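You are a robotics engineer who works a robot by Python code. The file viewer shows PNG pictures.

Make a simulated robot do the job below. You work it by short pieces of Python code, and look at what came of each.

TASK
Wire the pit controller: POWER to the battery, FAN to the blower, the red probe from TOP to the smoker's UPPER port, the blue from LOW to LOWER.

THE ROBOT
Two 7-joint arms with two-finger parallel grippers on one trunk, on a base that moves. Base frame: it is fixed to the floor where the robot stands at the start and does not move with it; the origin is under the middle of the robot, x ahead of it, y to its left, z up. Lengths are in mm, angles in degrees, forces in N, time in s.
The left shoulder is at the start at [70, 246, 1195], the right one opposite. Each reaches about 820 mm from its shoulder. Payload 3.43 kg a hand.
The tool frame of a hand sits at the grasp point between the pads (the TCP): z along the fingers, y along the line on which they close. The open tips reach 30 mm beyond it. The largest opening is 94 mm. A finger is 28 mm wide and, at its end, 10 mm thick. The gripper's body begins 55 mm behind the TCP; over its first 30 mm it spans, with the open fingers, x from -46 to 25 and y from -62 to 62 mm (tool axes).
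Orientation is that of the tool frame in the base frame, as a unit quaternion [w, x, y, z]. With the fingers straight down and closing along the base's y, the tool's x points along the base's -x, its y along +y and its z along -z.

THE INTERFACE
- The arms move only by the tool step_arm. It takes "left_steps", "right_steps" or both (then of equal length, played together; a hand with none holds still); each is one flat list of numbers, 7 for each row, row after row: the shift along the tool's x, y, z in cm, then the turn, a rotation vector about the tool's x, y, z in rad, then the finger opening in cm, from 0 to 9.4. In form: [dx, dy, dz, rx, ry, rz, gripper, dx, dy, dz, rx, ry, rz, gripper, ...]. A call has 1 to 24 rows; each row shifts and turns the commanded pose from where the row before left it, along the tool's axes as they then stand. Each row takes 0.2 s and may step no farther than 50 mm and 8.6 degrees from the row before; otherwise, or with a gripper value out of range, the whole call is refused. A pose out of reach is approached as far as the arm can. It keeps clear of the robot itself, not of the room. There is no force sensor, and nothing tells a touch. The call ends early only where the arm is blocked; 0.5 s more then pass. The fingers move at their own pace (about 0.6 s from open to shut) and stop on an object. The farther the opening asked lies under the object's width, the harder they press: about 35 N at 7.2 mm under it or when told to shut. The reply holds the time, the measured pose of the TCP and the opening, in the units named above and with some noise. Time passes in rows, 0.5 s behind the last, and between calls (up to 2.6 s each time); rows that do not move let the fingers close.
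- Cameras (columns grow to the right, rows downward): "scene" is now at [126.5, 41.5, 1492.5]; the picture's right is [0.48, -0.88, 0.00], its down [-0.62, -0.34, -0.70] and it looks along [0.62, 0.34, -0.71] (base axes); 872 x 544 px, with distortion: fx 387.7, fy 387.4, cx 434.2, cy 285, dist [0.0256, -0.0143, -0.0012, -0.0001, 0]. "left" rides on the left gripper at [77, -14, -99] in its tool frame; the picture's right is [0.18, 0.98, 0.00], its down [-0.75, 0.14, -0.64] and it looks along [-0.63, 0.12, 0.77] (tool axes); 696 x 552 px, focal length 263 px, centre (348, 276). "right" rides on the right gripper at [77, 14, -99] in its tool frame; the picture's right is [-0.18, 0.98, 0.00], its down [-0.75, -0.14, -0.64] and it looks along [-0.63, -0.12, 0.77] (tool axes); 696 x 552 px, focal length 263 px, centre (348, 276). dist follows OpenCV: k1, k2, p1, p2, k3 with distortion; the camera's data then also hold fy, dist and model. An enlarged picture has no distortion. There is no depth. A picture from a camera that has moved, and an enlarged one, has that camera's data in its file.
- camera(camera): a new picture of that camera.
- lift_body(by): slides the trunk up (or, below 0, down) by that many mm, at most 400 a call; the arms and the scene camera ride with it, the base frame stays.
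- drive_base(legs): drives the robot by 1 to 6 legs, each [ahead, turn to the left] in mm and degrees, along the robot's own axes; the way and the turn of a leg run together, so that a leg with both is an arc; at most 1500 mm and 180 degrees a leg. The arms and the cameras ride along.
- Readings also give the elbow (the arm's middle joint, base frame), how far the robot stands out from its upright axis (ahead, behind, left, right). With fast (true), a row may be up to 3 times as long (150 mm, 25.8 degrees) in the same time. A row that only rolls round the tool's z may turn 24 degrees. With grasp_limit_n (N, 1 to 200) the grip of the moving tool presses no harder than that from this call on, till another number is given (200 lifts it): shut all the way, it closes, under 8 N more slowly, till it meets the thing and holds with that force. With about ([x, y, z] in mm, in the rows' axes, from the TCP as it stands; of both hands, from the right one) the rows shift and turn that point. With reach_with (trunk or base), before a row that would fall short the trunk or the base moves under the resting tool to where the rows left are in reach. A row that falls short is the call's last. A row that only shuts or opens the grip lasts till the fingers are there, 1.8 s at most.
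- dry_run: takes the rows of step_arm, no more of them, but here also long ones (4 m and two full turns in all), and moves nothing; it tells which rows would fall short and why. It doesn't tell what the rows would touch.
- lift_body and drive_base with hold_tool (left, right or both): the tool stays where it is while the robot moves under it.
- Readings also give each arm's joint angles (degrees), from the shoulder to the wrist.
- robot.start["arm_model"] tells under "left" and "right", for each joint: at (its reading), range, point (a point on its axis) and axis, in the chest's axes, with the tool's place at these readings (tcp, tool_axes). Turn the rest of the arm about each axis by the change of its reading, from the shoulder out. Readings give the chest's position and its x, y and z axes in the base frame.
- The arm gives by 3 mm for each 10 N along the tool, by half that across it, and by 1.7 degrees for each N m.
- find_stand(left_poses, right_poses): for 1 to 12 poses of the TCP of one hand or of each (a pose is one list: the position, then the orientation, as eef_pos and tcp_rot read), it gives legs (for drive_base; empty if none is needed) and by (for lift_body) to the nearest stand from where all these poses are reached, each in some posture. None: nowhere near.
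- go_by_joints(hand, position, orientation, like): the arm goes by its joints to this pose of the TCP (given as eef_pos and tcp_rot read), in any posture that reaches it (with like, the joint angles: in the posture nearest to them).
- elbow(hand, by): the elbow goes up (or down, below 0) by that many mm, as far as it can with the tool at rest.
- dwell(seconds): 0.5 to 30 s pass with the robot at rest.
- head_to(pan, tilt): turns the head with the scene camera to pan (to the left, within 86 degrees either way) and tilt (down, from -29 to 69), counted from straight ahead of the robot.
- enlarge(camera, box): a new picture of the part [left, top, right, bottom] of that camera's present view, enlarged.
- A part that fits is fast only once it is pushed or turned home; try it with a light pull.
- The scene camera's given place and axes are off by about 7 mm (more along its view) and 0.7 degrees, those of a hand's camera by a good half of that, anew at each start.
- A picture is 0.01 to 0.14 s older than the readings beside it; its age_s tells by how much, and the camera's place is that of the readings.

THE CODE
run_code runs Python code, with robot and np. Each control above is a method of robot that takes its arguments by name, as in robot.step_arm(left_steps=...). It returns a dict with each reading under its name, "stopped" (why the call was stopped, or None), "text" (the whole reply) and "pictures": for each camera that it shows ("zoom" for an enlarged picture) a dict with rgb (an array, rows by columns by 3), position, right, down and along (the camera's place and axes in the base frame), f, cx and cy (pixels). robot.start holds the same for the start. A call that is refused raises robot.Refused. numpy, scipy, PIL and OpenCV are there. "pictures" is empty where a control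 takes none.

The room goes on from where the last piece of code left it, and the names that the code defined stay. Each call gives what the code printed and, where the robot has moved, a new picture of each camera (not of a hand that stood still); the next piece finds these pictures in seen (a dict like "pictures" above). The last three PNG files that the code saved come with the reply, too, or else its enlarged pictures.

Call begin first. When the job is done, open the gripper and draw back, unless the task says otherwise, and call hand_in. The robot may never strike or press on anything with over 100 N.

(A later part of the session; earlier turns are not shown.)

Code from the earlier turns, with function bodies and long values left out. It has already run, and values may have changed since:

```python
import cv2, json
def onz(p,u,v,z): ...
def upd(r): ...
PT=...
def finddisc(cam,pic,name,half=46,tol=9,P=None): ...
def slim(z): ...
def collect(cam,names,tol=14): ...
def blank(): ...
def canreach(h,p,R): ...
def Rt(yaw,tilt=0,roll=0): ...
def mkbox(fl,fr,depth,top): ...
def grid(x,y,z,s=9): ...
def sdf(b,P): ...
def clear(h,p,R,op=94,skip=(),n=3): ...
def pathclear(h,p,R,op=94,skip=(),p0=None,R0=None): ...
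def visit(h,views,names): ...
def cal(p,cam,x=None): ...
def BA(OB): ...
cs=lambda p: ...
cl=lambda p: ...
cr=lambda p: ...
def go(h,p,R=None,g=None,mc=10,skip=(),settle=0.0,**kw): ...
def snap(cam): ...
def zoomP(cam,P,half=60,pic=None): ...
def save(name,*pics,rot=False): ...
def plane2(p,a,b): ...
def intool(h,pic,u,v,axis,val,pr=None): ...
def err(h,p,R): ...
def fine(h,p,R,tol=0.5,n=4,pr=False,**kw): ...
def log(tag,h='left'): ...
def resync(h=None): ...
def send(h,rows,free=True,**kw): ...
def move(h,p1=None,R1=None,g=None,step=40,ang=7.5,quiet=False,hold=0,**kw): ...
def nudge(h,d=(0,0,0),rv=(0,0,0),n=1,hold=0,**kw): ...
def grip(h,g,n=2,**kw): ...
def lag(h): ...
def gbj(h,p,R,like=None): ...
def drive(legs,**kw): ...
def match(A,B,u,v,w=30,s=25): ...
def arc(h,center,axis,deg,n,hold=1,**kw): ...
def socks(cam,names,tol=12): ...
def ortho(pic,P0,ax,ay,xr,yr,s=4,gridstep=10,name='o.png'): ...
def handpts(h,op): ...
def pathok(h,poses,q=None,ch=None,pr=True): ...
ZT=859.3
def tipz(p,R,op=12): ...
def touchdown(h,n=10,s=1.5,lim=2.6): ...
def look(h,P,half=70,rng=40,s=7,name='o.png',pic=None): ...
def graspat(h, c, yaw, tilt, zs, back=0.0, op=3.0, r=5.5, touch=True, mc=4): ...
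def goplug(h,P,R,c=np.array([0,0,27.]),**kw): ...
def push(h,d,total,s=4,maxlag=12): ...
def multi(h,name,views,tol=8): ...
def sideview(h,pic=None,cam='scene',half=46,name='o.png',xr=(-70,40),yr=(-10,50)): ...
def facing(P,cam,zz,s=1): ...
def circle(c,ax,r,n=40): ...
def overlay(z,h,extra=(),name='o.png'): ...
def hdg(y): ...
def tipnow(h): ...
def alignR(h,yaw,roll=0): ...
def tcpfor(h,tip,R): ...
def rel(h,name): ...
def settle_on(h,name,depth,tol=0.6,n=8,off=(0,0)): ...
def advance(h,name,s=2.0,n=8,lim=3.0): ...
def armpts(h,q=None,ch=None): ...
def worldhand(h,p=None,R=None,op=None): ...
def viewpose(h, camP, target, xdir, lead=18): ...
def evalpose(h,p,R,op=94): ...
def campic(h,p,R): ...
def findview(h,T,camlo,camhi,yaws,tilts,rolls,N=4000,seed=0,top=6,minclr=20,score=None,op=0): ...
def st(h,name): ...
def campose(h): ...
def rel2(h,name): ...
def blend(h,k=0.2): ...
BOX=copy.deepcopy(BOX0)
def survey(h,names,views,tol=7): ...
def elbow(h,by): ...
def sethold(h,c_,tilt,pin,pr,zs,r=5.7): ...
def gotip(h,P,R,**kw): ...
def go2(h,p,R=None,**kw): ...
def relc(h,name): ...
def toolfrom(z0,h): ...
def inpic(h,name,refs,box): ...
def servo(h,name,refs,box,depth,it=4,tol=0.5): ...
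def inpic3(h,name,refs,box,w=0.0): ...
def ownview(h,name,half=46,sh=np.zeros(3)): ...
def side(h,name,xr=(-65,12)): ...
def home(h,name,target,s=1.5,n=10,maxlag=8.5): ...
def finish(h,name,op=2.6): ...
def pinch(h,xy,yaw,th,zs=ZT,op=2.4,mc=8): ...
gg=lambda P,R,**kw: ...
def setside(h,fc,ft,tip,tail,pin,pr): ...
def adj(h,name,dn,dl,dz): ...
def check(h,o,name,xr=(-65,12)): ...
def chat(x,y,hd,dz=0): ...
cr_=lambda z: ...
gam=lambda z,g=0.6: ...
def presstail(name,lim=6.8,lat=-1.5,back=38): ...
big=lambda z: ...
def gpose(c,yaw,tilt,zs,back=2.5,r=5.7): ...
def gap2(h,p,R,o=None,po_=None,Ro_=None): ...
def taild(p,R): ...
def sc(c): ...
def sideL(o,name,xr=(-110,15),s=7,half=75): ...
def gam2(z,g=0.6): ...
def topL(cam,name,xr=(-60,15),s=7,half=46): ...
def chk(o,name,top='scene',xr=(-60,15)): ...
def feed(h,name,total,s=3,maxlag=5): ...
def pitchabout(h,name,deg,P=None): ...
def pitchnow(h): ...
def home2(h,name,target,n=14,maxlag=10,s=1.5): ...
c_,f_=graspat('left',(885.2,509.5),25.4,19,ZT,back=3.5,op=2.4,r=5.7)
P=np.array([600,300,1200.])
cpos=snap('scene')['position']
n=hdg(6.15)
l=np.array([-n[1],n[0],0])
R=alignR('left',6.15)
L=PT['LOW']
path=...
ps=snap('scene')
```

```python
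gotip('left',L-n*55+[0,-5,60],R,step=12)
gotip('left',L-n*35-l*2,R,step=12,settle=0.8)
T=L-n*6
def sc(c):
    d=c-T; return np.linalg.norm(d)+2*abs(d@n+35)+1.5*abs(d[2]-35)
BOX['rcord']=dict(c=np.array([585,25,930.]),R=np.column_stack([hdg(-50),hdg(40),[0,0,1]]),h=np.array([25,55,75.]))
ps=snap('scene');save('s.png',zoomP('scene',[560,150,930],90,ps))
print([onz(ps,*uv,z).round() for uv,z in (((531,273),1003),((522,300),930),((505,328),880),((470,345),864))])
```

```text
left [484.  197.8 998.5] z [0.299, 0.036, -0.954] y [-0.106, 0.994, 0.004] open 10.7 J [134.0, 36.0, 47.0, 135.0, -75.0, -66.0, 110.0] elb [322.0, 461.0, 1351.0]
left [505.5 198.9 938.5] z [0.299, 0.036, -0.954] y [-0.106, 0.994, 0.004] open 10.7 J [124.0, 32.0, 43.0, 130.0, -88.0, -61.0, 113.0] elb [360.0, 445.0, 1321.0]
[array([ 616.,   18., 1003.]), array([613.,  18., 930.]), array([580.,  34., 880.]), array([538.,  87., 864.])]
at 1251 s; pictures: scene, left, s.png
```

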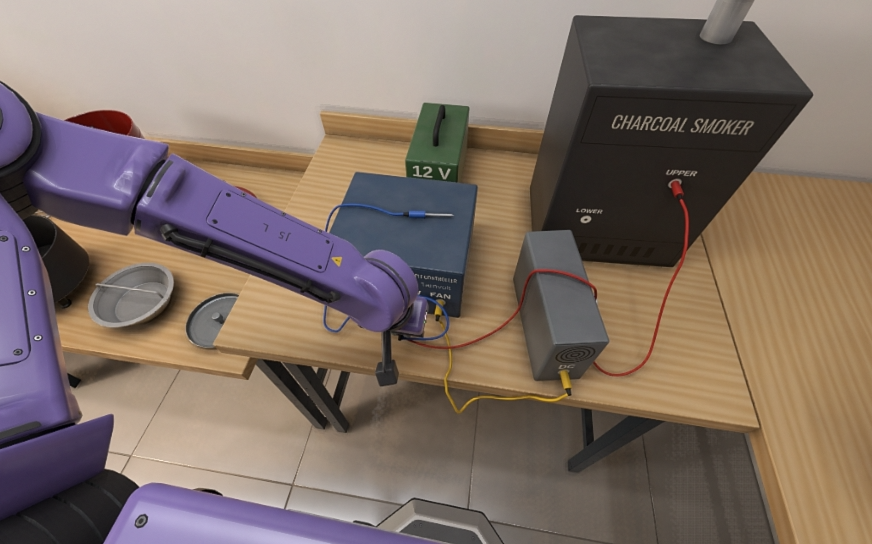

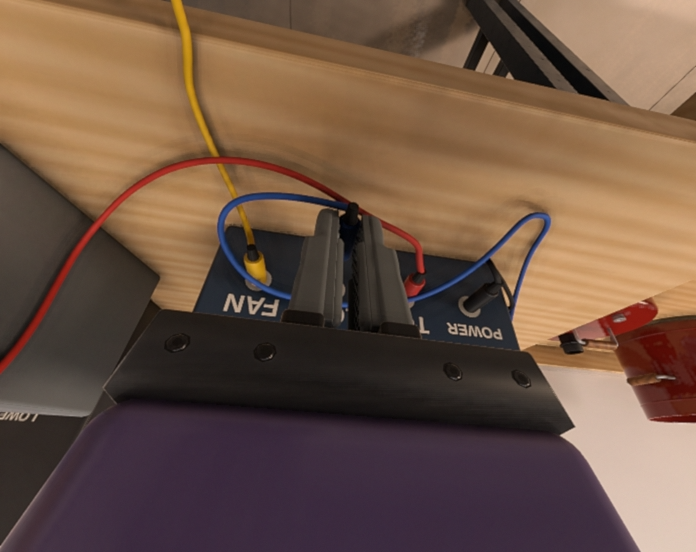

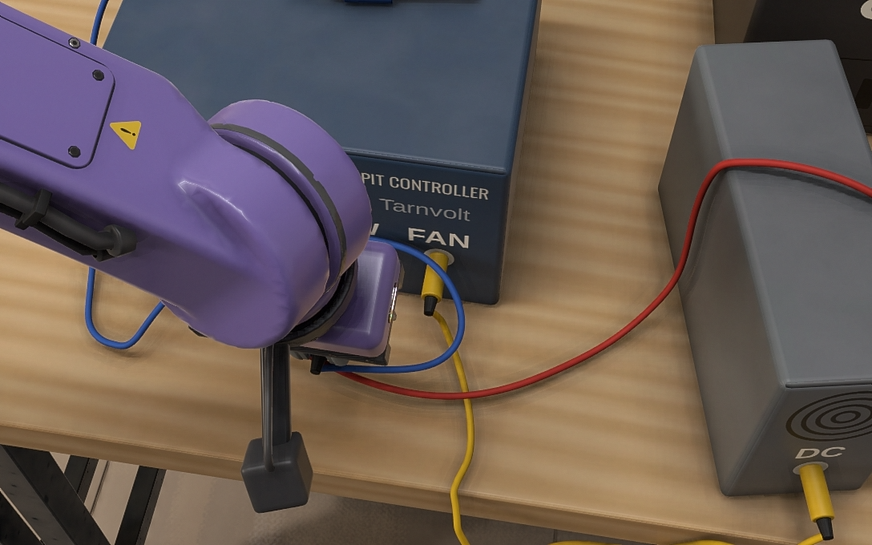

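```python
path=[(np.array([480,200,1080.]),Rt(0,17)),(np.array([480,330,1250.]),Rt(-50,17)),(np.array([460,430,1130.]),Rt(-80,17)),(np.array([450,390,1000.]),Rt(-80,17)),(np.array([445,280,965.]),Rt(-60,17)),(np.array([450,190,955.]),Rt(-30,17)),(np.array([480,195,940.]),Rt(6,17))]
print(pathok('left',path))
for p_,R_ in path[:3]: go2('left',p_,R_,step=15)
upd(robot.dwell(seconds=0.8))
ps=snap('scene');save('s.png',zoomP('scene',[560,350,960],100,ps))
```

```text
[ 480.  200. 1080.] [144.0, 43.0, 52.0, 135.0, -56.0, -74.0, 95.0] 9
[ 480.  330. 1250.] [153.0, 69.0, 62.0, 115.0, -17.0, -114.0, 29.0] 17
[ 460.  430. 1130.] [143.0, 90.0, 57.0, 117.0, -24.0, -122.0, -12.0] 27
[ 450.  390. 1000.] [134.0, 95.0, 44.0, 128.0, -51.0, -96.0, -23.0] 16
[445. 280. 965.] [128.0, 76.0, 40.0, 140.0, -73.0, -69.0, 12.0] 4
[450. 190. 955.] [123.0, 47.0, 47.0, 141.0, -89.0, -61.0, 75.0] 3
[480. 195. 940.] [121.0, 36.0, 47.0, 134.0, -88.0, -67.0, 117.0] 10
True
left [ 480.9  200.6 1078.4] z [0.293, -0.002, -0.956] y [0.0, 1.0, -0.002] open 10.7 J [144.0, 43.0, 52.0, 135.0, -57.0, -74.0, 96.0] elb [284.0, 484.0, 1368.0]
left [ 478.4  331.1 1249.7] z [0.19, -0.225, -0.956] y [0.763, 0.646, -0.001] open 10.7 J [154.0, 69.0, 62.0, 116.0, -17.0, -114.0, 29.0] elb [193.0, 552.0, 1302.0]
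left [ 458.8  431.7 1131.5] z [0.056, -0.284, -0.957] y [0.984, 0.176, 0.005] open 10.7 J [145.0, 91.0, 55.0, 118.0, -24.0, -123.0, -11.0] elb [145.0, 579.0, 1202.0]
at 1261 s; pictures: scene, left, s.png
```

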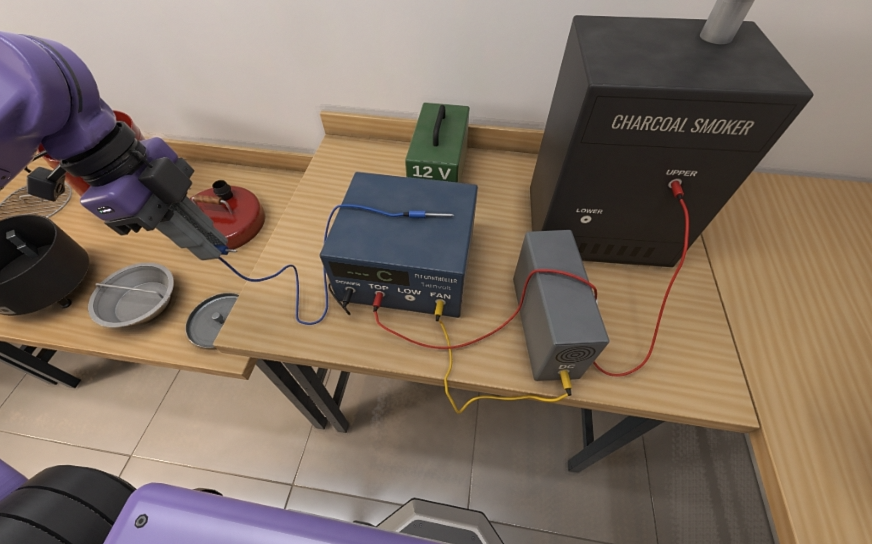

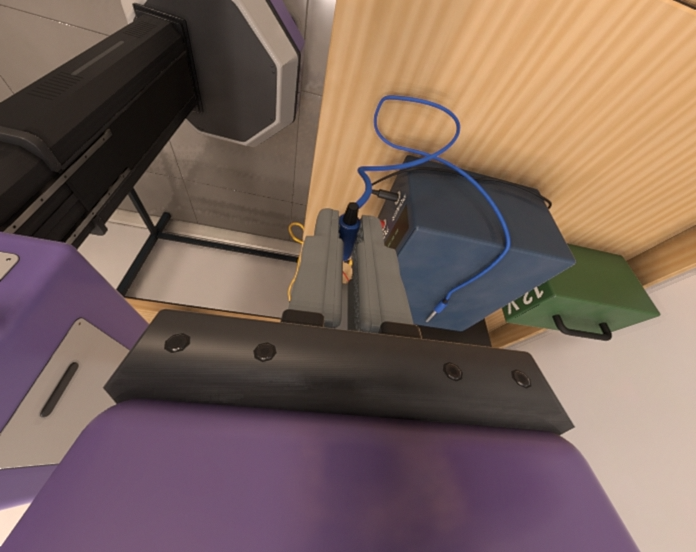

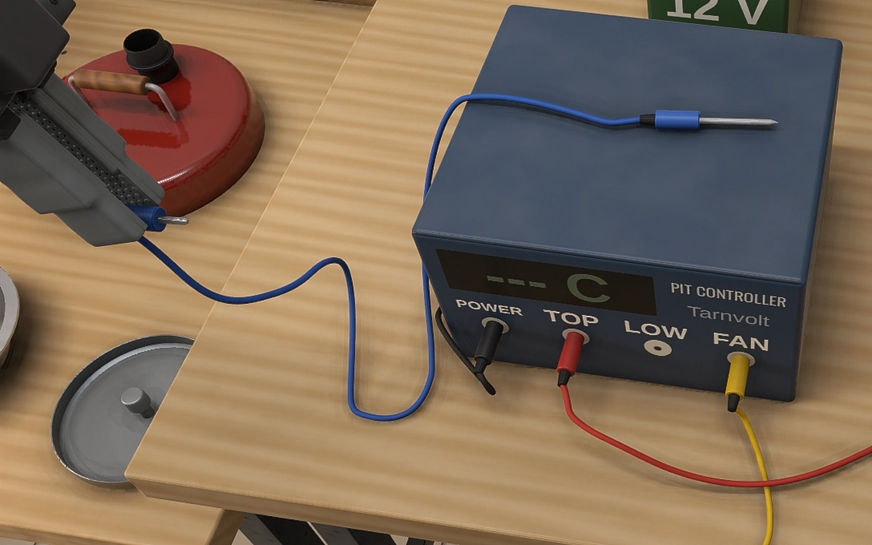

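```python
drive([[-40,0]])
path=[(np.array([420,340,1060.]),Rt(-80,17)),(np.array([420,240,985.]),Rt(-75,17)),(np.array([430,150,960.]),Rt(-60,17)),(np.array([450,170,950.]),Rt(-25,17)),(np.array([480,192,940.]),Rt(6,17))]
print(pathok('left',path))
for p_,R_ in path[:3]: go2('left',p_,R_,step=12)
upd(robot.dwell(seconds=0.8))
ps=snap('scene');save('s.png',zoomP('scene',[500,280,920],90,ps))
```

```text
base [64.2, 32.3, 5.9] None
left [ 417.6  426.1 1133. ] z [0.059, -0.284, -0.957] y [0.984, 0.176, 0.008] open 10.7 J [145.0, 91.0, 56.0, 118.0, -24.0, -122.0, -11.0] elb [104.0, 573.0, 1201.0]
right [ 408.1 -455.4 1141.2] z [0.066, 0.249, -0.966] y [-0.968, 0.251, -0.001] open 0.0 J [120.0, 114.0, 92.0, 112.0, -8.0, -156.0, 2.0] elb [110.0, -490.0, 1151.0]
[ 420.  340. 1060.] [138.0, 84.0, 49.0, 129.0, -41.0, -96.0, -14.0] 15
[420. 240. 985.] [126.0, 65.0, 47.0, 134.0, -62.0, -67.0, -2.0] 10
[430. 150. 960.] [121.0, 41.0, 51.0, 132.0, -76.0, -53.0, 33.0] 12
[450. 170. 950.] [124.0, 36.0, 45.0, 132.0, -86.0, -54.0, 78.0] 12
[480. 192. 940.] [125.0, 29.0, 43.0, 126.0, -84.0, -59.0, 109.0] 18
True
left [ 420.9  340.7 1058.9] z [0.048, -0.285, -0.957] y [0.984, 0.176, -0.003] open 10.7 J [138.0, 84.0, 49.0, 129.0, -41.0, -96.0, -14.0] elb [127.0, 572.0, 1220.0]
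left [420.7 241.5 983.6] z [0.073, -0.282, -0.957] y [0.966, 0.259, -0.003] open 10.7 J [127.0, 64.0, 46.0, 134.0, -62.0, -66.0, -2.0] elb [212.0, 548.0, 1264.0]
left [431.4 149.3 959.4] z [0.142, -0.249, -0.958] y [0.868, 0.497, -0.001] open 10.7 J [121.0, 40.0, 50.0, 132.0, -76.0, -52.0, 33.0] elb [303.0, 478.0, 1300.0]
at 1272 s; pictures: scene, right, left, s.png
```

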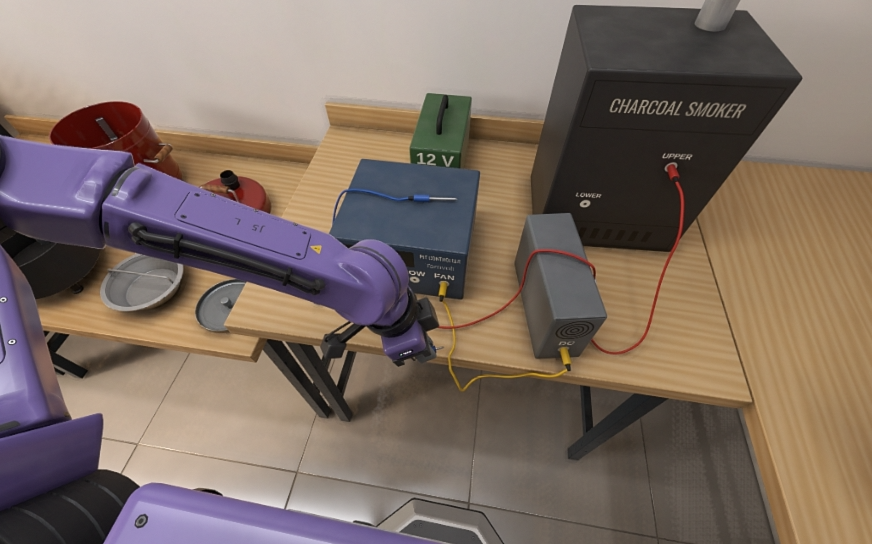

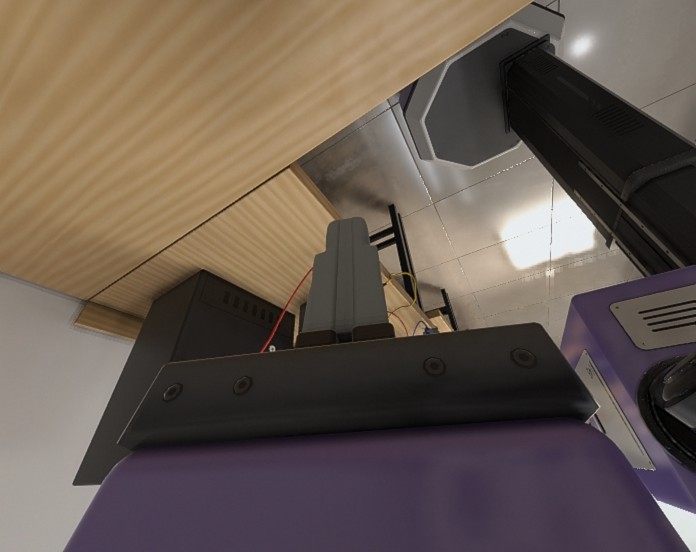

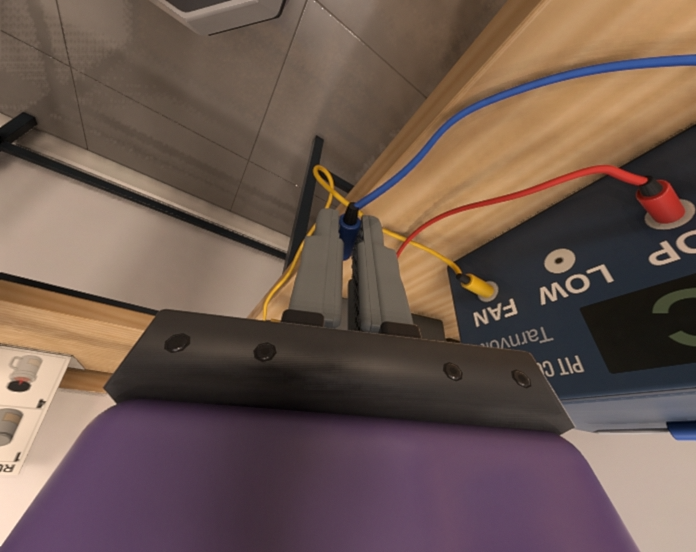

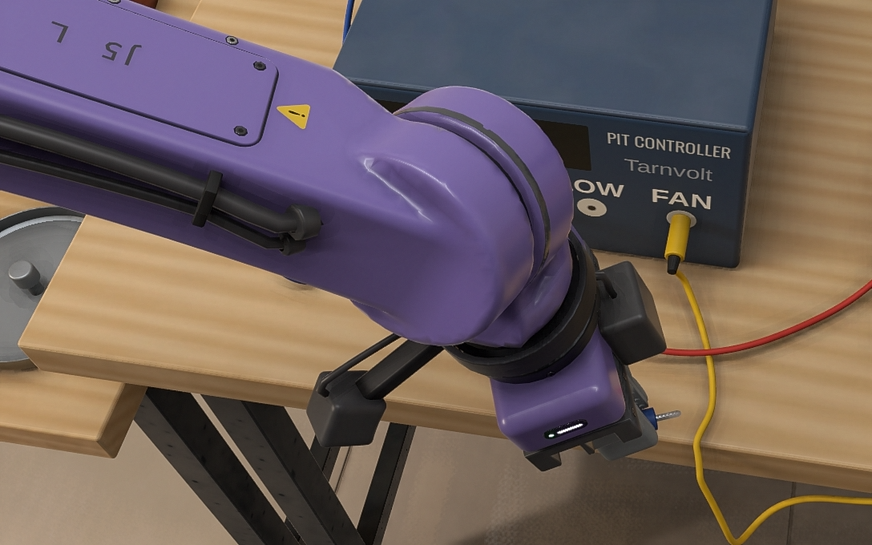

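```python
for p_,R_ in path[3:]: go2('left',p_,R_,step=10)
gotip('left',L-n*22-l*2,R,step=10,settle=0.8)
BOX['rcord']=dict(c=np.array([608,25,935.]),R=np.eye(3),h=np.array([14,14,72.]))
BOX['rcord2']=dict(c=np.array([560,60,872.]),R=np.eye(3),h=np.array([40,45,14.]))
T=L-n*6
res=findview('right',T,T+[-70,-230,15],T+[10,-100,110],(40,170),(0,60),(-30,30),N=12000,top=8,score=sc,minclr=16)
```

```text
left [451.5 169.9 949. ] z [0.269, -0.119, -0.956] y [0.424, 0.906, 0.007] open 10.7 J [124.0, 36.0, 45.0, 132.0, -87.0, -55.0, 79.0] elb [309.0, 459.0, 1318.0]
left [479.6 191.3 939.2] z [0.288, 0.029, -0.957] y [-0.105, 0.994, -0.001] open 10.7 J [125.0, 29.0, 43.0, 126.0, -84.0, -58.0, 109.0] elb [324.0, 432.0, 1328.0]
left [517.6 204.  935.8] z [0.297, 0.032, -0.954] y [-0.105, 0.994, 0.0] open 10.7 J [122.0, 30.0, 43.0, 119.0, -83.0, -58.0, 102.0] elb [329.0, 434.0, 1314.0]
at 1277 s; pictures: scene, left
```

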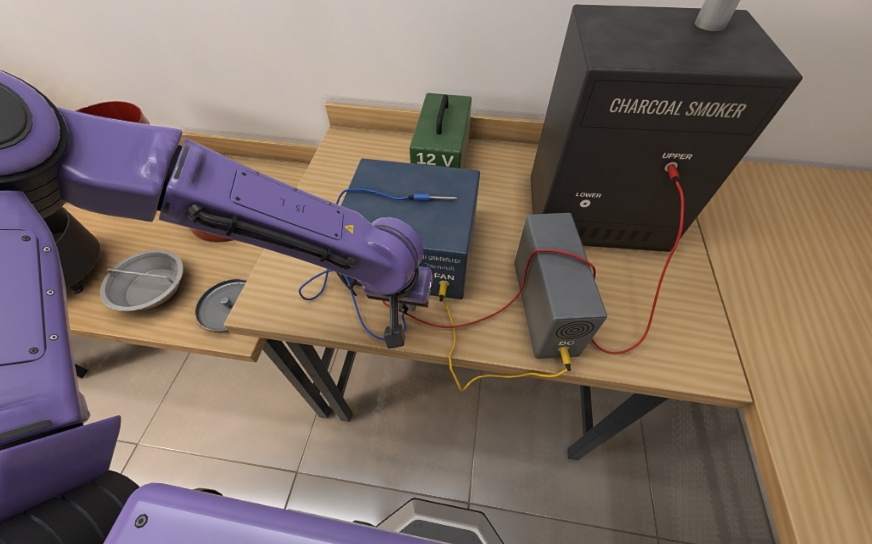

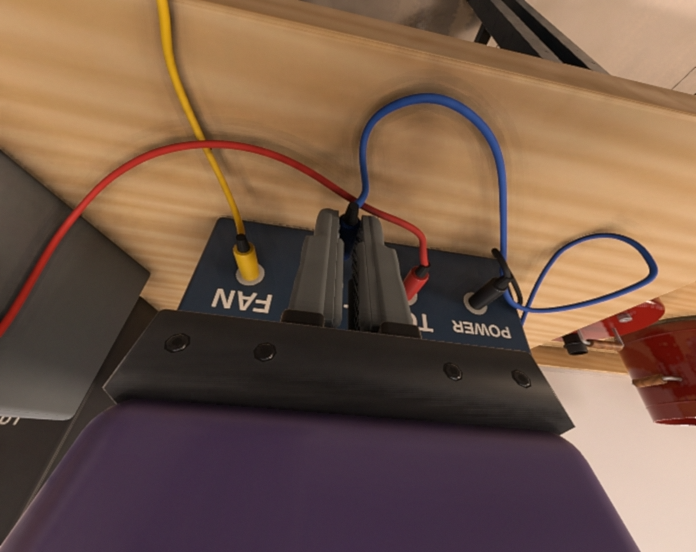

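```python
def sc(c):
    d=c-T; return np.linalg.norm(d)+2*abs(d@n+35)+1.5*abs(d[2]-35)
res=findview('right',T,T+[-90,-330,15],T+[10,-100,190],(20,175),(-10,70),(-40,40),N=16000,top=10,score=sc,minclr=15)
```

```text
378 [ 579.  142. 1048.] [87. 57. -4.] clr 20 link 99 (358, 51) cam [ 560.   17. 1036.] [98.0, 34.0, 74.0, 100.0, -48.0, -28.0, -34.0]
381 [640.  85. 987.] [ 38.  32. -16.] clr 18 link 60 (639, 179) cam [ 532.   31. 1025.] [107.0, 18.0, 63.0, 97.0, -95.0, -66.0, 71.0]
397 [658.  83. 989.] [ 49.  26. -12.] clr 22 link 96 (616, 191) cam [ 566.   14. 1039.] [105.0, 19.0, 66.0, 89.0, -83.0, -62.0, 47.0]
398 [ 599.  128. 1048.] [80. 56.  1.] clr 19 link 103 (384, 55) cam [ 564.    7. 1039.] [99.0, 35.0, 73.0, 99.0, -50.0, -28.0, -24.0]
401 [ 646.   88. 1026.] [42. 45. -9.] clr 20 link 101 (624, 63) cam [ 543.   16. 1038.] [108.0, 27.0, 64.0, 104.0, -111.0, -51.0, 71.0]
402 [ 596.  117. 1061.] [ 76.  59. -33.] clr 19 link 95 (514, 80) cam [ 562.   -3. 1040.] [102.0, 38.0, 69.0, 114.0, -142.0, -26.0, 39.0]
406 [502.  63. 946.] [148.   3. -16.] clr 17 link 88 (179, 247) cam [ 551.  -15. 1033.] [106.0, 29.0, 63.0, 113.0, -73.0, -60.0, -44.0]
408 [495.  78. 984.] [152.  14. -38.] clr 15 link 84 (252, 133) cam [ 556.  -20. 1036.] [112.0, 38.0, 56.0, 119.0, -70.0, -29.0, -75.0]
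409 [503.  78. 975.] [125.  22.   4.] clr 18 link 98 (205, 274) cam [ 557.  -17. 1039.] [101.0, 26.0, 71.0, 97.0, -39.0, -76.0, -36.0]
411 [ 470.   69. 1016.] [136.  47.  17.] clr 17 link 84 (64, 237) cam [ 553.  -26. 1031.] [99.0, 27.0, 71.0, 90.0, -5.0, -91.0, -49.0]
at 1277 s; pictures: none, as the robot has not moved
```

```python
res=findview('right',T,np.array([525,30,930.]),np.array([572,85,1000.]),(120,200),(0,70),(-45,45),N=14000,top=8,score=sc,minclr=12)
```

```text
at 1277 s; pictures: none, as the robot has not moved
```

```python
po,Ro=np.array([503,76,977.]),Rt(125,22,4)
print(gap2('right',po,Ro),gap2('right',po,Ro,po_=tcpfor('left',L+n*14,R),Ro_=R),clear('right',po,Ro,0))
go2('right',[480,-300,1140],Rt(100,22))
go2('right',[495,20,1090],Ro,step=30)
go2('right',po+[0,-10,50],Ro,step=20)
go2('right',po,Ro,step=15,settle=0.5)
gotip('left',L-n*10-l*2.5,R,step=6,mc=3,settle=0.8)
check('left','right','LOW')
```

```text
26.810286804000505 28.549405190421087 [(30.6, 'cam', 'blower'), (37.5, 'body', 'ctl'), (38.0, 'body', 'rcord')]
right [ 481.5 -303.  1138.7] z [-0.065, 0.368, -0.928] y [-0.985, -0.172, 0.001] open 0.0 J [124.0, 93.0, 78.0, 114.0, -15.0, -129.0, -20.0] elb [203.0, -491.0, 1195.0]
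right [ 495.9   22.2 1092. ] z [-0.268, 0.27, -0.925] y [-0.817, -0.572, 0.069] open 0.0 J [112.0, 38.0, 76.0, 105.0, -25.0, -92.0, -30.0] elb [404.0, -337.0, 1284.0]
right [ 506.1   63.5 1027.2] z [-0.268, 0.273, -0.924] y [-0.817, -0.572, 0.068] open 0.0 J [104.0, 29.0, 75.0, 99.0, -34.0, -83.0, -33.0] elb [431.0, -293.0, 1252.0]
right [504.8  76.3 977.1] z [-0.268, 0.273, -0.924] y [-0.817, -0.572, 0.068] open 0.0 J [99.0, 27.0, 73.0, 97.0, -40.0, -78.0, -35.0] elb [439.0, -285.0, 1228.0]
left [528.5 202.9 936.4] z [0.295, 0.033, -0.955] y [-0.103, 0.995, 0.002] open 10.7 J [121.0, 30.0, 44.0, 116.0, -81.0, -58.0, 100.0] elb [331.0, 434.0, 1312.0]
cmd [-10.11  -2.57  -0.05] meas [-10.47  -3.02  -0.23] cam [-11.47  -3.46  -1.06]
per mm lateral: back 0.19 up 0.57
at 1287 s; pictures: scene, right, left, o.png
```

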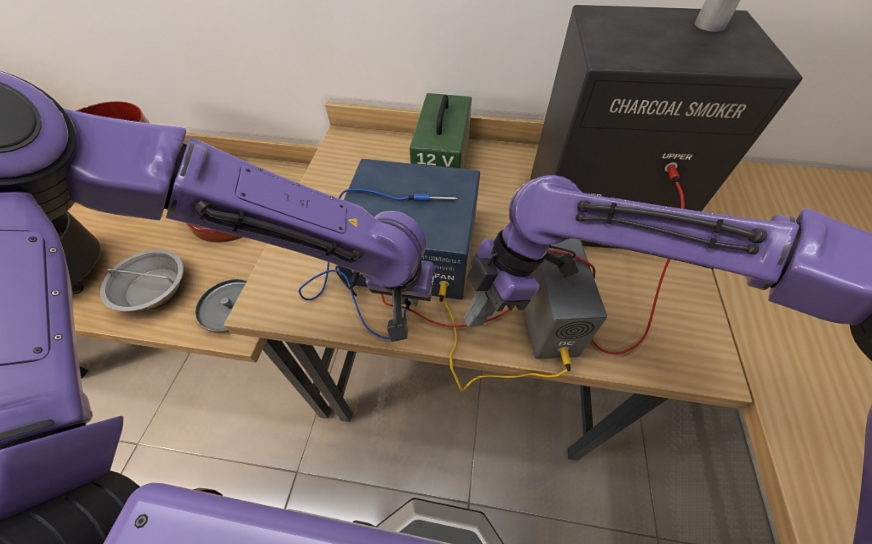

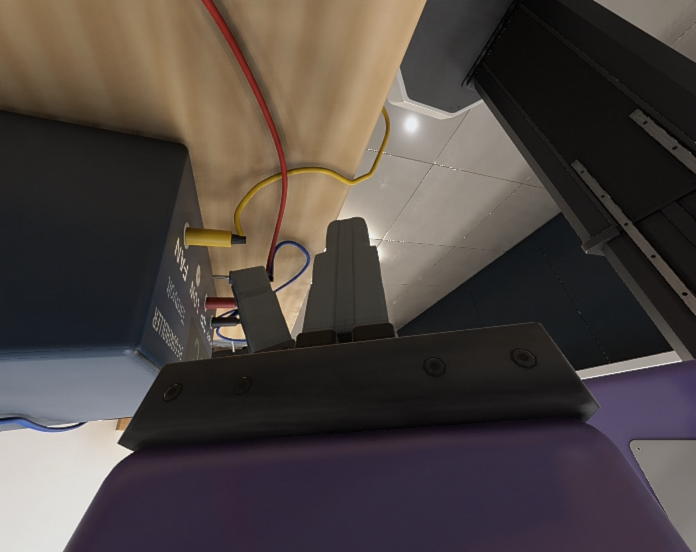

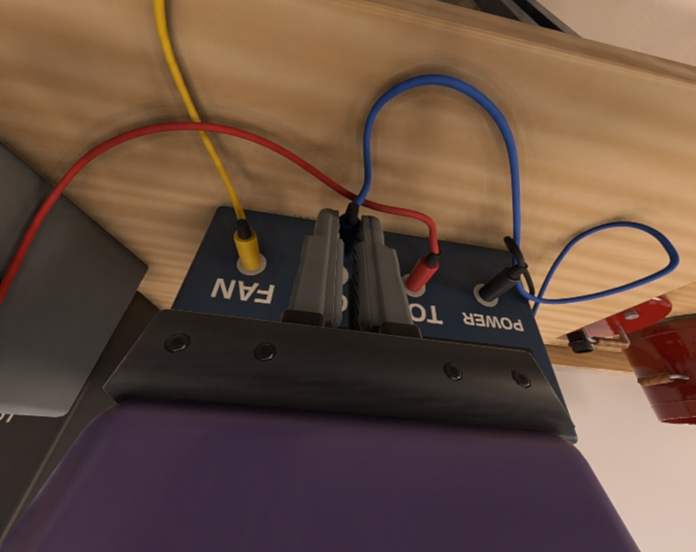

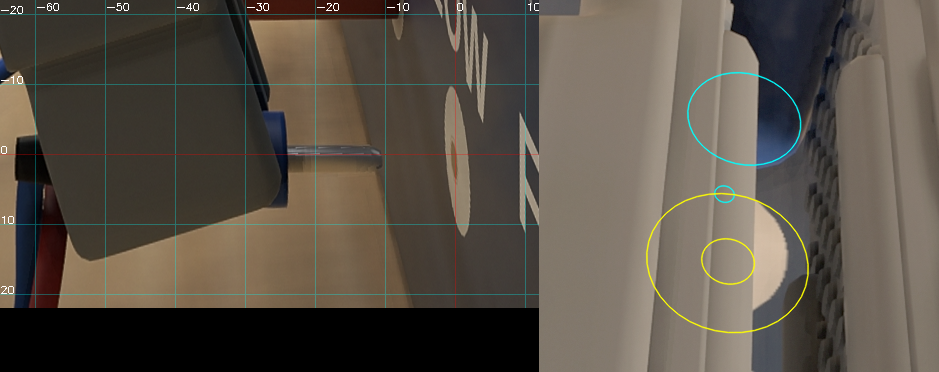

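```python
adj('left','LOW',8,-0.4,0)
a=side('right','LOW')
for i in range(3):
    nudge('left',n*2,hold=2,free=False);st('left','LOW')
check('left','right','LOW');save('s.png',dict(rgb=a))
```

```text
rel [-0.02 -2.41 -0.71] lag [-0.25 -0.49  0.45] rot [-0.08 -0.34 -0.02] 10.7
rel [ 3.05 -3.17  0.09] lag [-1.1   0.11 -0.05] rot [-0.14  0.11  0.21] 10.7
rel [ 3.41 -2.6   0.08] lag [ 0.53 -0.45 -0.05] rot [-0.01  0.12  0.12] 10.7
cmd [ 3.89 -2.97 -0.05] meas [ 3.41 -2.6   0.08] cam [ 2.31 -3.68  0.27]
per mm lateral: back 0.19 up 0.57
at 1290 s; pictures: scene, left, o.png, s.png
```

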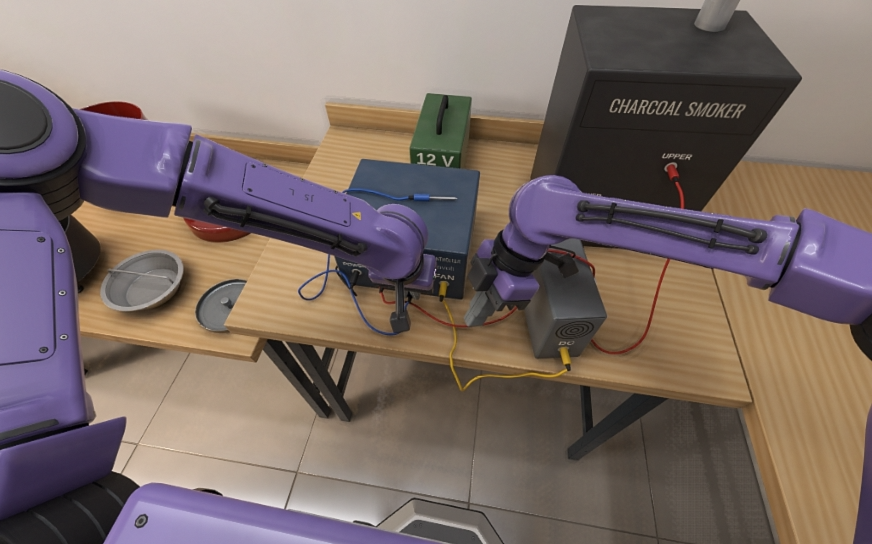

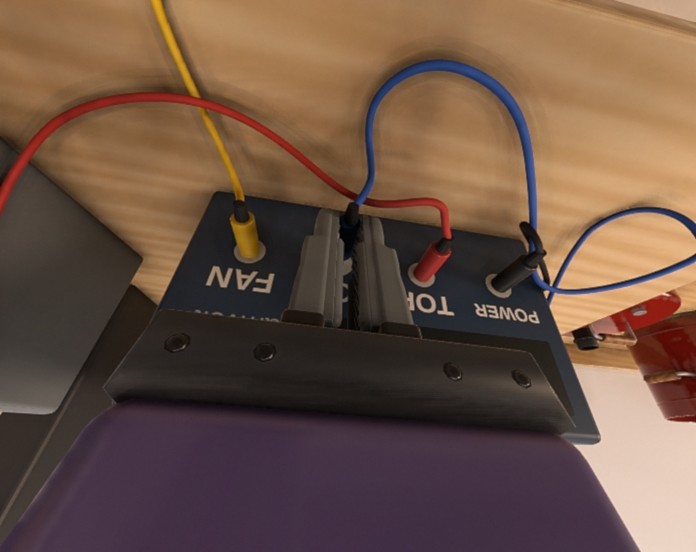

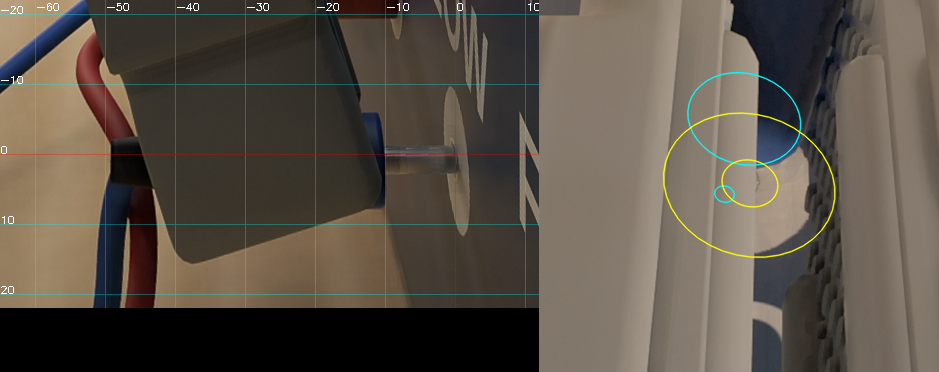

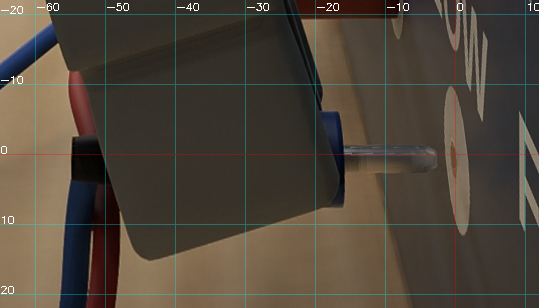

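```python
home2('left','LOW',13.7,n=14,maxlag=9)
check('left','right','LOW')
```

```text
rel [ 4.86 -3.16 -1.02] lag [0.59 0.11 1.05] rot [-0.01  0.12  0.12] 10.7
rel [ 5.97 -2.51  0.11] lag [ 0.92 -0.47 -0.15] rot [0.02 0.01 0.  ] 10.7
rel [ 6.39 -3.33  0.21] lag [ 2.    0.28 -0.25] rot [-0.    0.01  0.12] 10.7
rel [ 6.85 -3.21  0.24] lag [ 2.99  0.23 -0.35] rot [-0.11 -0.11  0.1 ] 10.7
rel [ 8.71 -2.31  0.47] lag [ 2.48 -0.67 -0.71] rot [-0.08 -0.44  0.1 ] 10.7
rel [ 9.14 -2.31  0.45] lag [ 3.6  -0.94 -0.48] rot [ 0.25 -0.28  0.27] 10.7
rel [ 9.73 -1.93  0.27] lag [ 4.45 -1.38 -0.38] rot [ 0.5  -0.38  0.19] 10.7
rel [10.03 -1.96  0.27] lag [ 5.65 -1.34 -0.38] rot [ 0.5  -0.38  0.19] 10.7
rel [11.36 -4.12  0.14] lag [ 5.87  0.81 -0.18] rot [ 0.49 -0.27  0.19] 10.7
rel [12.56 -2.71  0.28] lag [ 6.13 -0.47 -0.38] rot [ 0.27 -0.39  0.15] 10.7
rel [12.86 -2.74  0.28] lag [ 7.33 -0.44 -0.38] rot [ 0.27 -0.39  0.15] 10.7
rel [12.91 -2.78  0.3 ] lag [ 8.72 -0.53 -0.48] rot [ 0.38 -0.5   0.28] 10.7
cmd [21.88 -2.97  0.17] meas [12.91 -2.78  0.3 ] cam [10.72 -4.6   0.39]
per mm lateral: back 0.19 up 0.57
at 1300 s; pictures: scene, left, o.png
```

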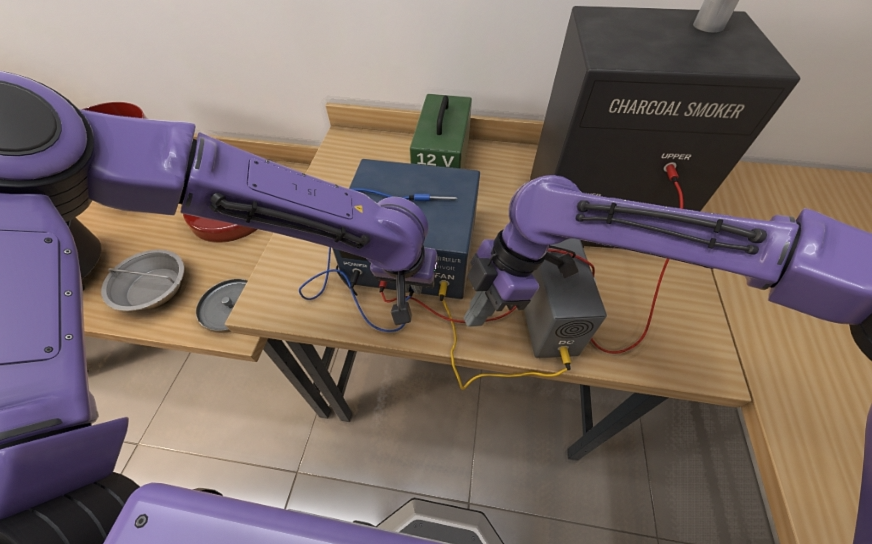

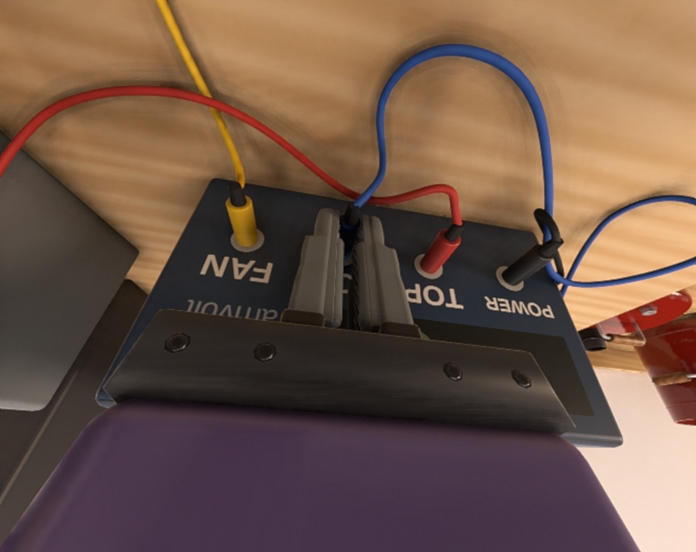

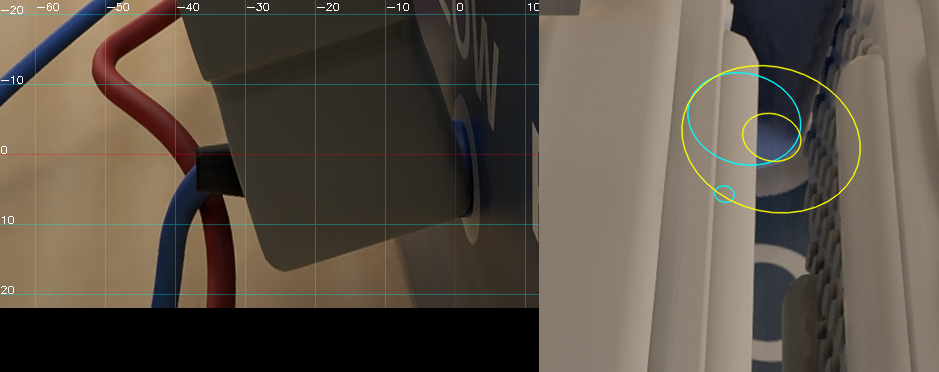

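```python
finish('left','LOW')
z=zoomP('right',L-n*12,46);save('s.png',dict(rgb=cv2.resize(gam(z,0.7)['rgb'][100:450,130:560],None,fx=2,fy=2,interpolation=cv2.INTER_CUBIC)))
zz=zoomP('left',PT['POWER']-n*30+[0,10,-15],46);save('o.png',gam(zz,0.7))
```

```text
rel [12.88 -2.82  0.49] lag [-0.98 -0.38  0.02] rot [0.23 0.53 0.16] 10.7
rel [12.81 -2.8   0.35] lag [ 6.21 -0.45 -0.38] rot [ 0.38 -0.27  0.17] 10.7
rel [12.87 -2.7   0.44] lag [ 1.42 -0.37 -0.08] rot [0.14 0.3  0.02] 10.7
opening 26.2
at 1307 s; pictures: scene, left, s.png, o.png
```

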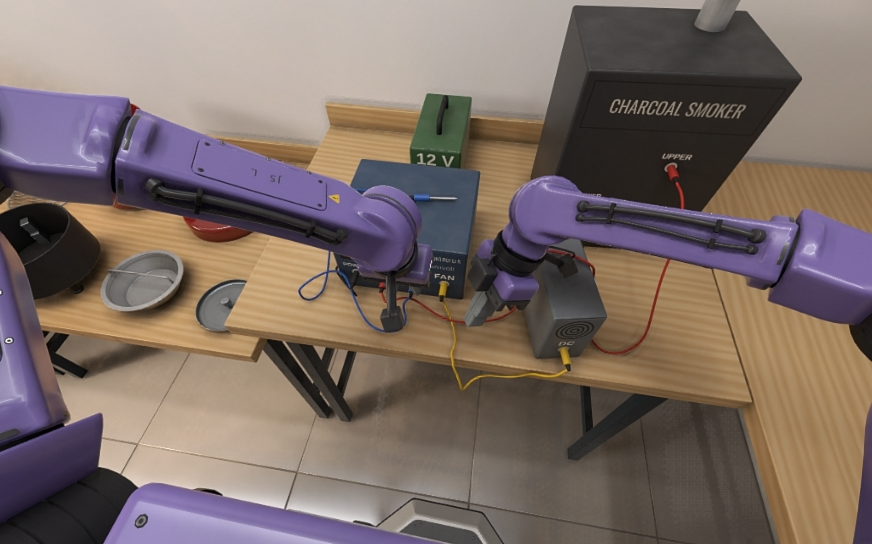

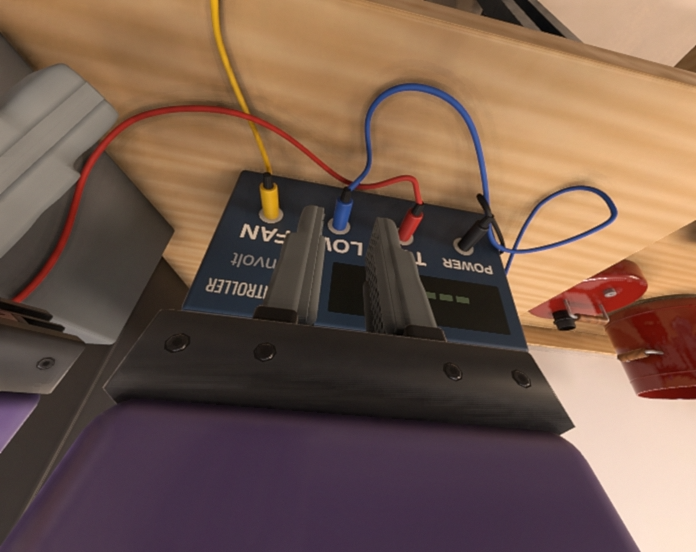

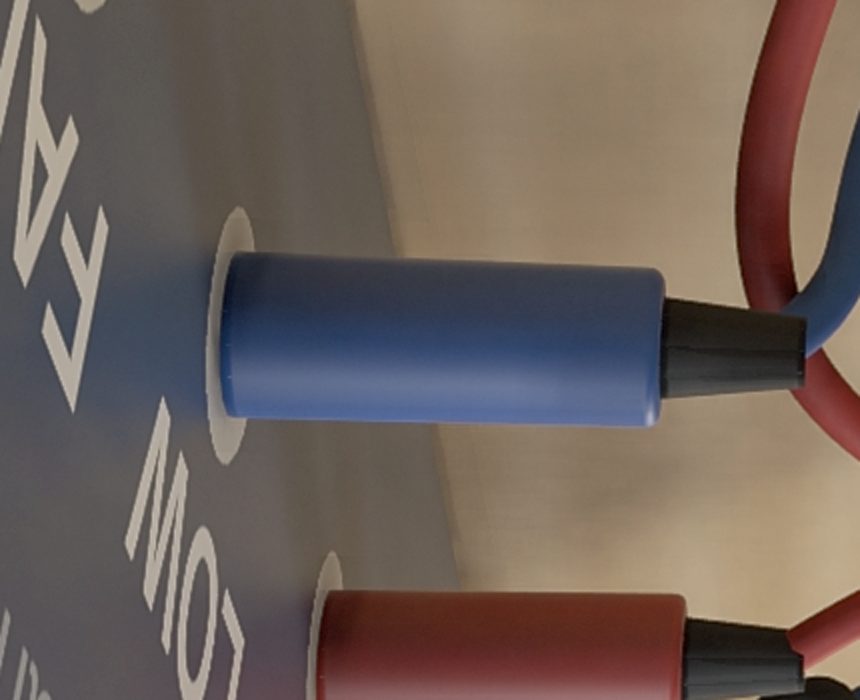

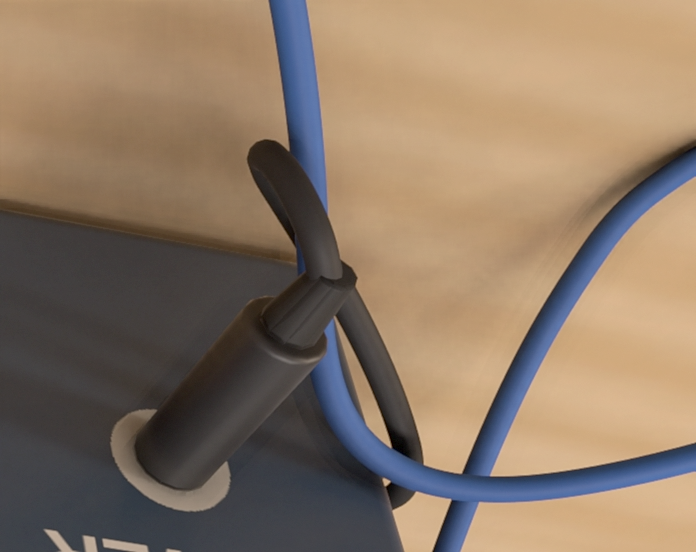

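```python
BOX['lowplug']=dict(c=PT['LOW']-n*22,R=np.column_stack([n,l,[0,0,1]]),h=np.array([22,7,7.]))
nudge('left',(0,40,60),n=4)
go2('right',po+[0,-10,50],Ro,step=20)
go2('right',[495,20,1090],Ro,step=30)
go2('right',[470,-330,1130],Rt(100,22))
go('left',[560,250,1110],Rt(-20,17))
go('left',[680,245,1090],Rt(-65,15),g=3.0,settle=0.8)
pic=snap('left')
im=look('left',[700,215,1006],half=90,rng=65,s=6,pic=pic)
```

```text
right [ 504.6   66.  1025.8] z [-0.265, 0.274, -0.924] y [-0.819, -0.569, 0.066] open 0.0 J [105.0, 29.0, 74.0, 99.0, -34.0, -83.0, -33.0] elb [431.0, -296.0, 1253.0]
right [ 496.4   19.8 1089. ] z [-0.267, 0.272, -0.925] y [-0.818, -0.572, 0.068] open 0.0 J [112.0, 38.0, 76.0, 104.0, -25.0, -91.0, -30.0] elb [406.0, -334.0, 1281.0]
right [ 469.2 -329.7 1131.1] z [-0.066, 0.365, -0.929] y [-0.984, -0.177, 0.0] open 0.0 J [127.0, 98.0, 74.0, 114.0, -15.0, -133.0, -21.0] elb [186.0, -494.0, 1183.0]
left [ 560.   249.2 1110.3] z [0.279, -0.103, -0.955] y [0.343, 0.939, -0.002] open 26.2 J [134.0, 46.0, 55.0, 110.0, -49.0, -77.0, 50.0] elb [262.0, 490.0, 1336.0]
left [ 677.9  245.5 1089.4] z [0.107, -0.226, -0.968] y [0.907, 0.421, 0.002] open 29.3 J [110.0, 29.0, 70.0, 67.0, -34.0, -91.0, -11.0] elb [352.0, 424.0, 1277.0]
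at 1317 s; pictures: scene, right, left, o.png
```

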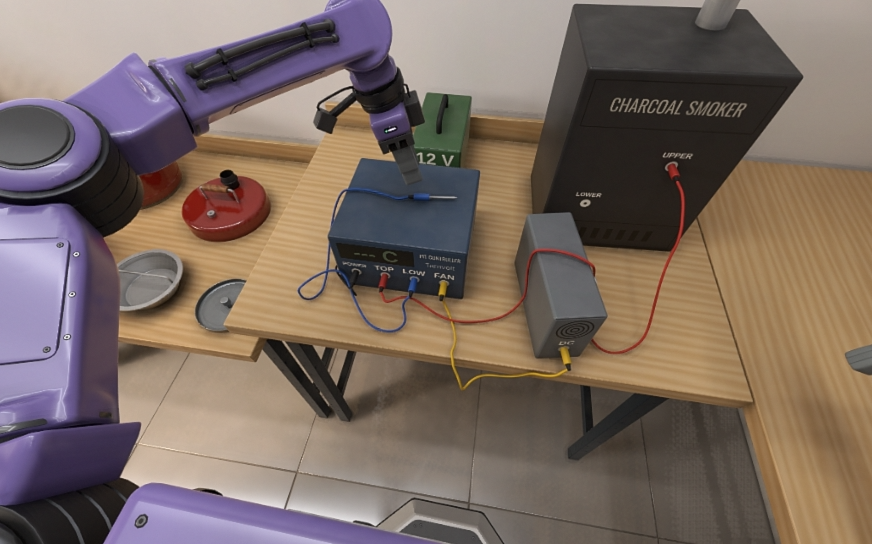

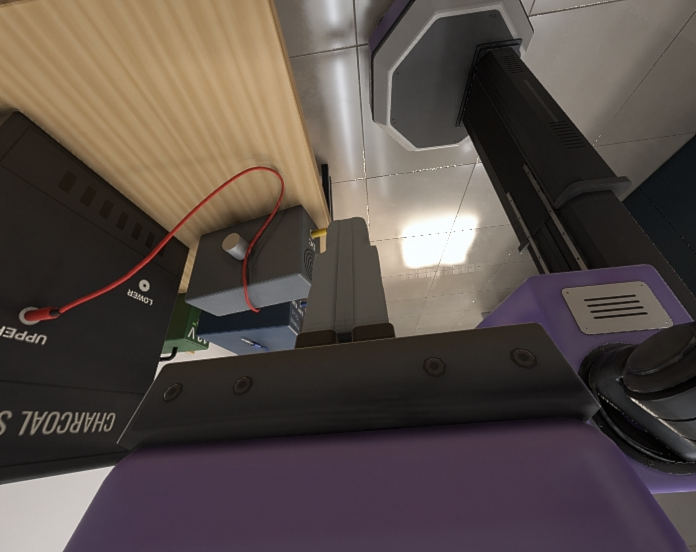

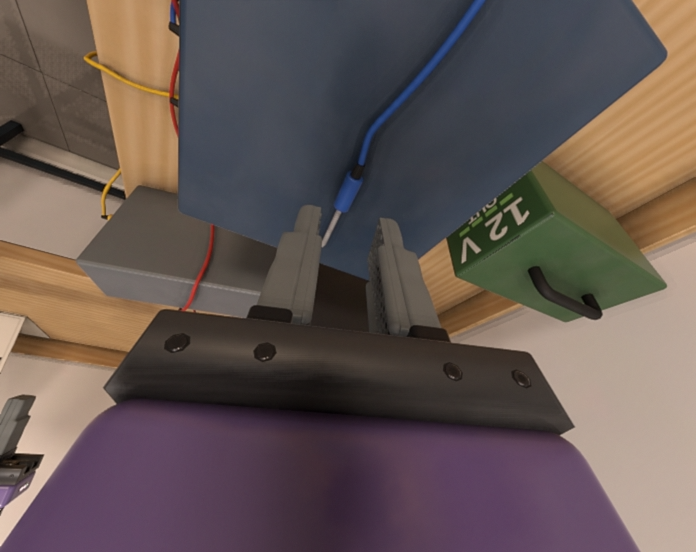

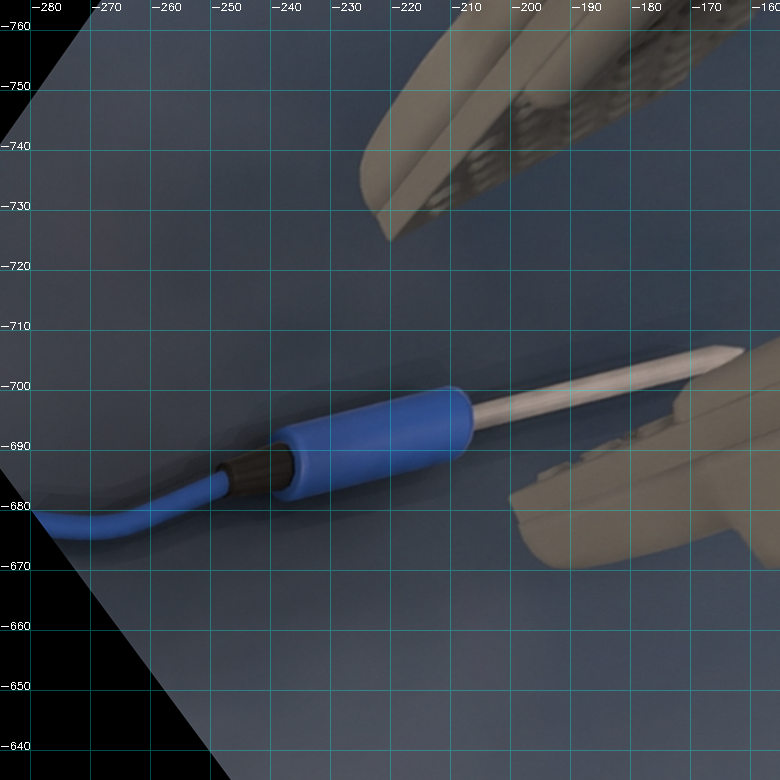

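```python
c_,f_=graspat('left',(691.2,223.7),-75.9,20,1000.5,back=3.5,op=2.4,r=5.7)
sethold('left',c_,20,50,2.4,1000.5)
nudge('left',(0,0,25),n=4,hold=1);nudge('left',(0,20,60),n=4,hold=1)
path=[(np.array([580,430,1200.]),Rt(-80,30)),(np.array([470,500,1230.]),Rt(-85,40)),(np.array([420,480,1300.]),Rt(-85,50))]
print(pathok('left',path))
for p_,R_ in path[:2]: go2('left',p_,R_,step=12)
upd(robot.dwell(seconds=0.8))
ps=snap('scene');save('s.png',zoomP('scene',[520,350,920],80,ps))
```

```text
clear [(76.1, 'body', 'ctl'), (88.0, 'cam', 'ctl'), (125.5, 'finger', 'lowplug')]
left [ 687.7  237.3 1064.2] z [0.086, -0.329, -0.94] y [0.969, 0.246, 0.003] open 23.6 J [104.0, 28.0, 73.0, 63.0, -33.0, -89.0, -26.0] elb [361.0, 425.0, 1251.0]
touch [ 688.5  237.8 1033.8] tipz 1000.77 lag [-0.82 -0.76 -2.14]
opening 10.3
pos [ 689.4  236.2 1034. ] lag [-1.72  0.84 -0.5 ] [-0.15  0.09 -0.09] open 10.3
{'tip': array([-62.26,   0.  ,  52.21]), 'ax': array([-0.94,  0.  ,  0.34]), 'pin': 50, 'pr': 2.4}
[ 580.  430. 1200.] [119.0, 59.0, 76.0, 72.0, -11.0, -117.0, -29.0] 47
[ 470.  500. 1230.] [127.0, 78.0, 76.0, 79.0, 8.0, -137.0, -22.0] 27
[ 420.  480. 1300.] [136.0, 82.0, 78.0, 83.0, 24.0, -144.0, -6.0] 20
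True
left [ 581.7  430.  1199.9] z [0.083, -0.491, -0.867] y [0.985, 0.173, -0.004] open 10.3 J [117.0, 59.0, 79.0, 72.0, -12.0, -118.0, -28.0] elb [244.0, 532.0, 1268.0]
left [ 468.4  499.3 1230.5] z [0.057, -0.639, -0.767] y [0.996, 0.088, 0.001] open 10.3 J [126.0, 78.0, 77.0, 80.0, 7.0, -137.0, -23.0] elb [153.0, 568.0, 1243.0]
at 1337 s; pictures: scene, left, s.png
```

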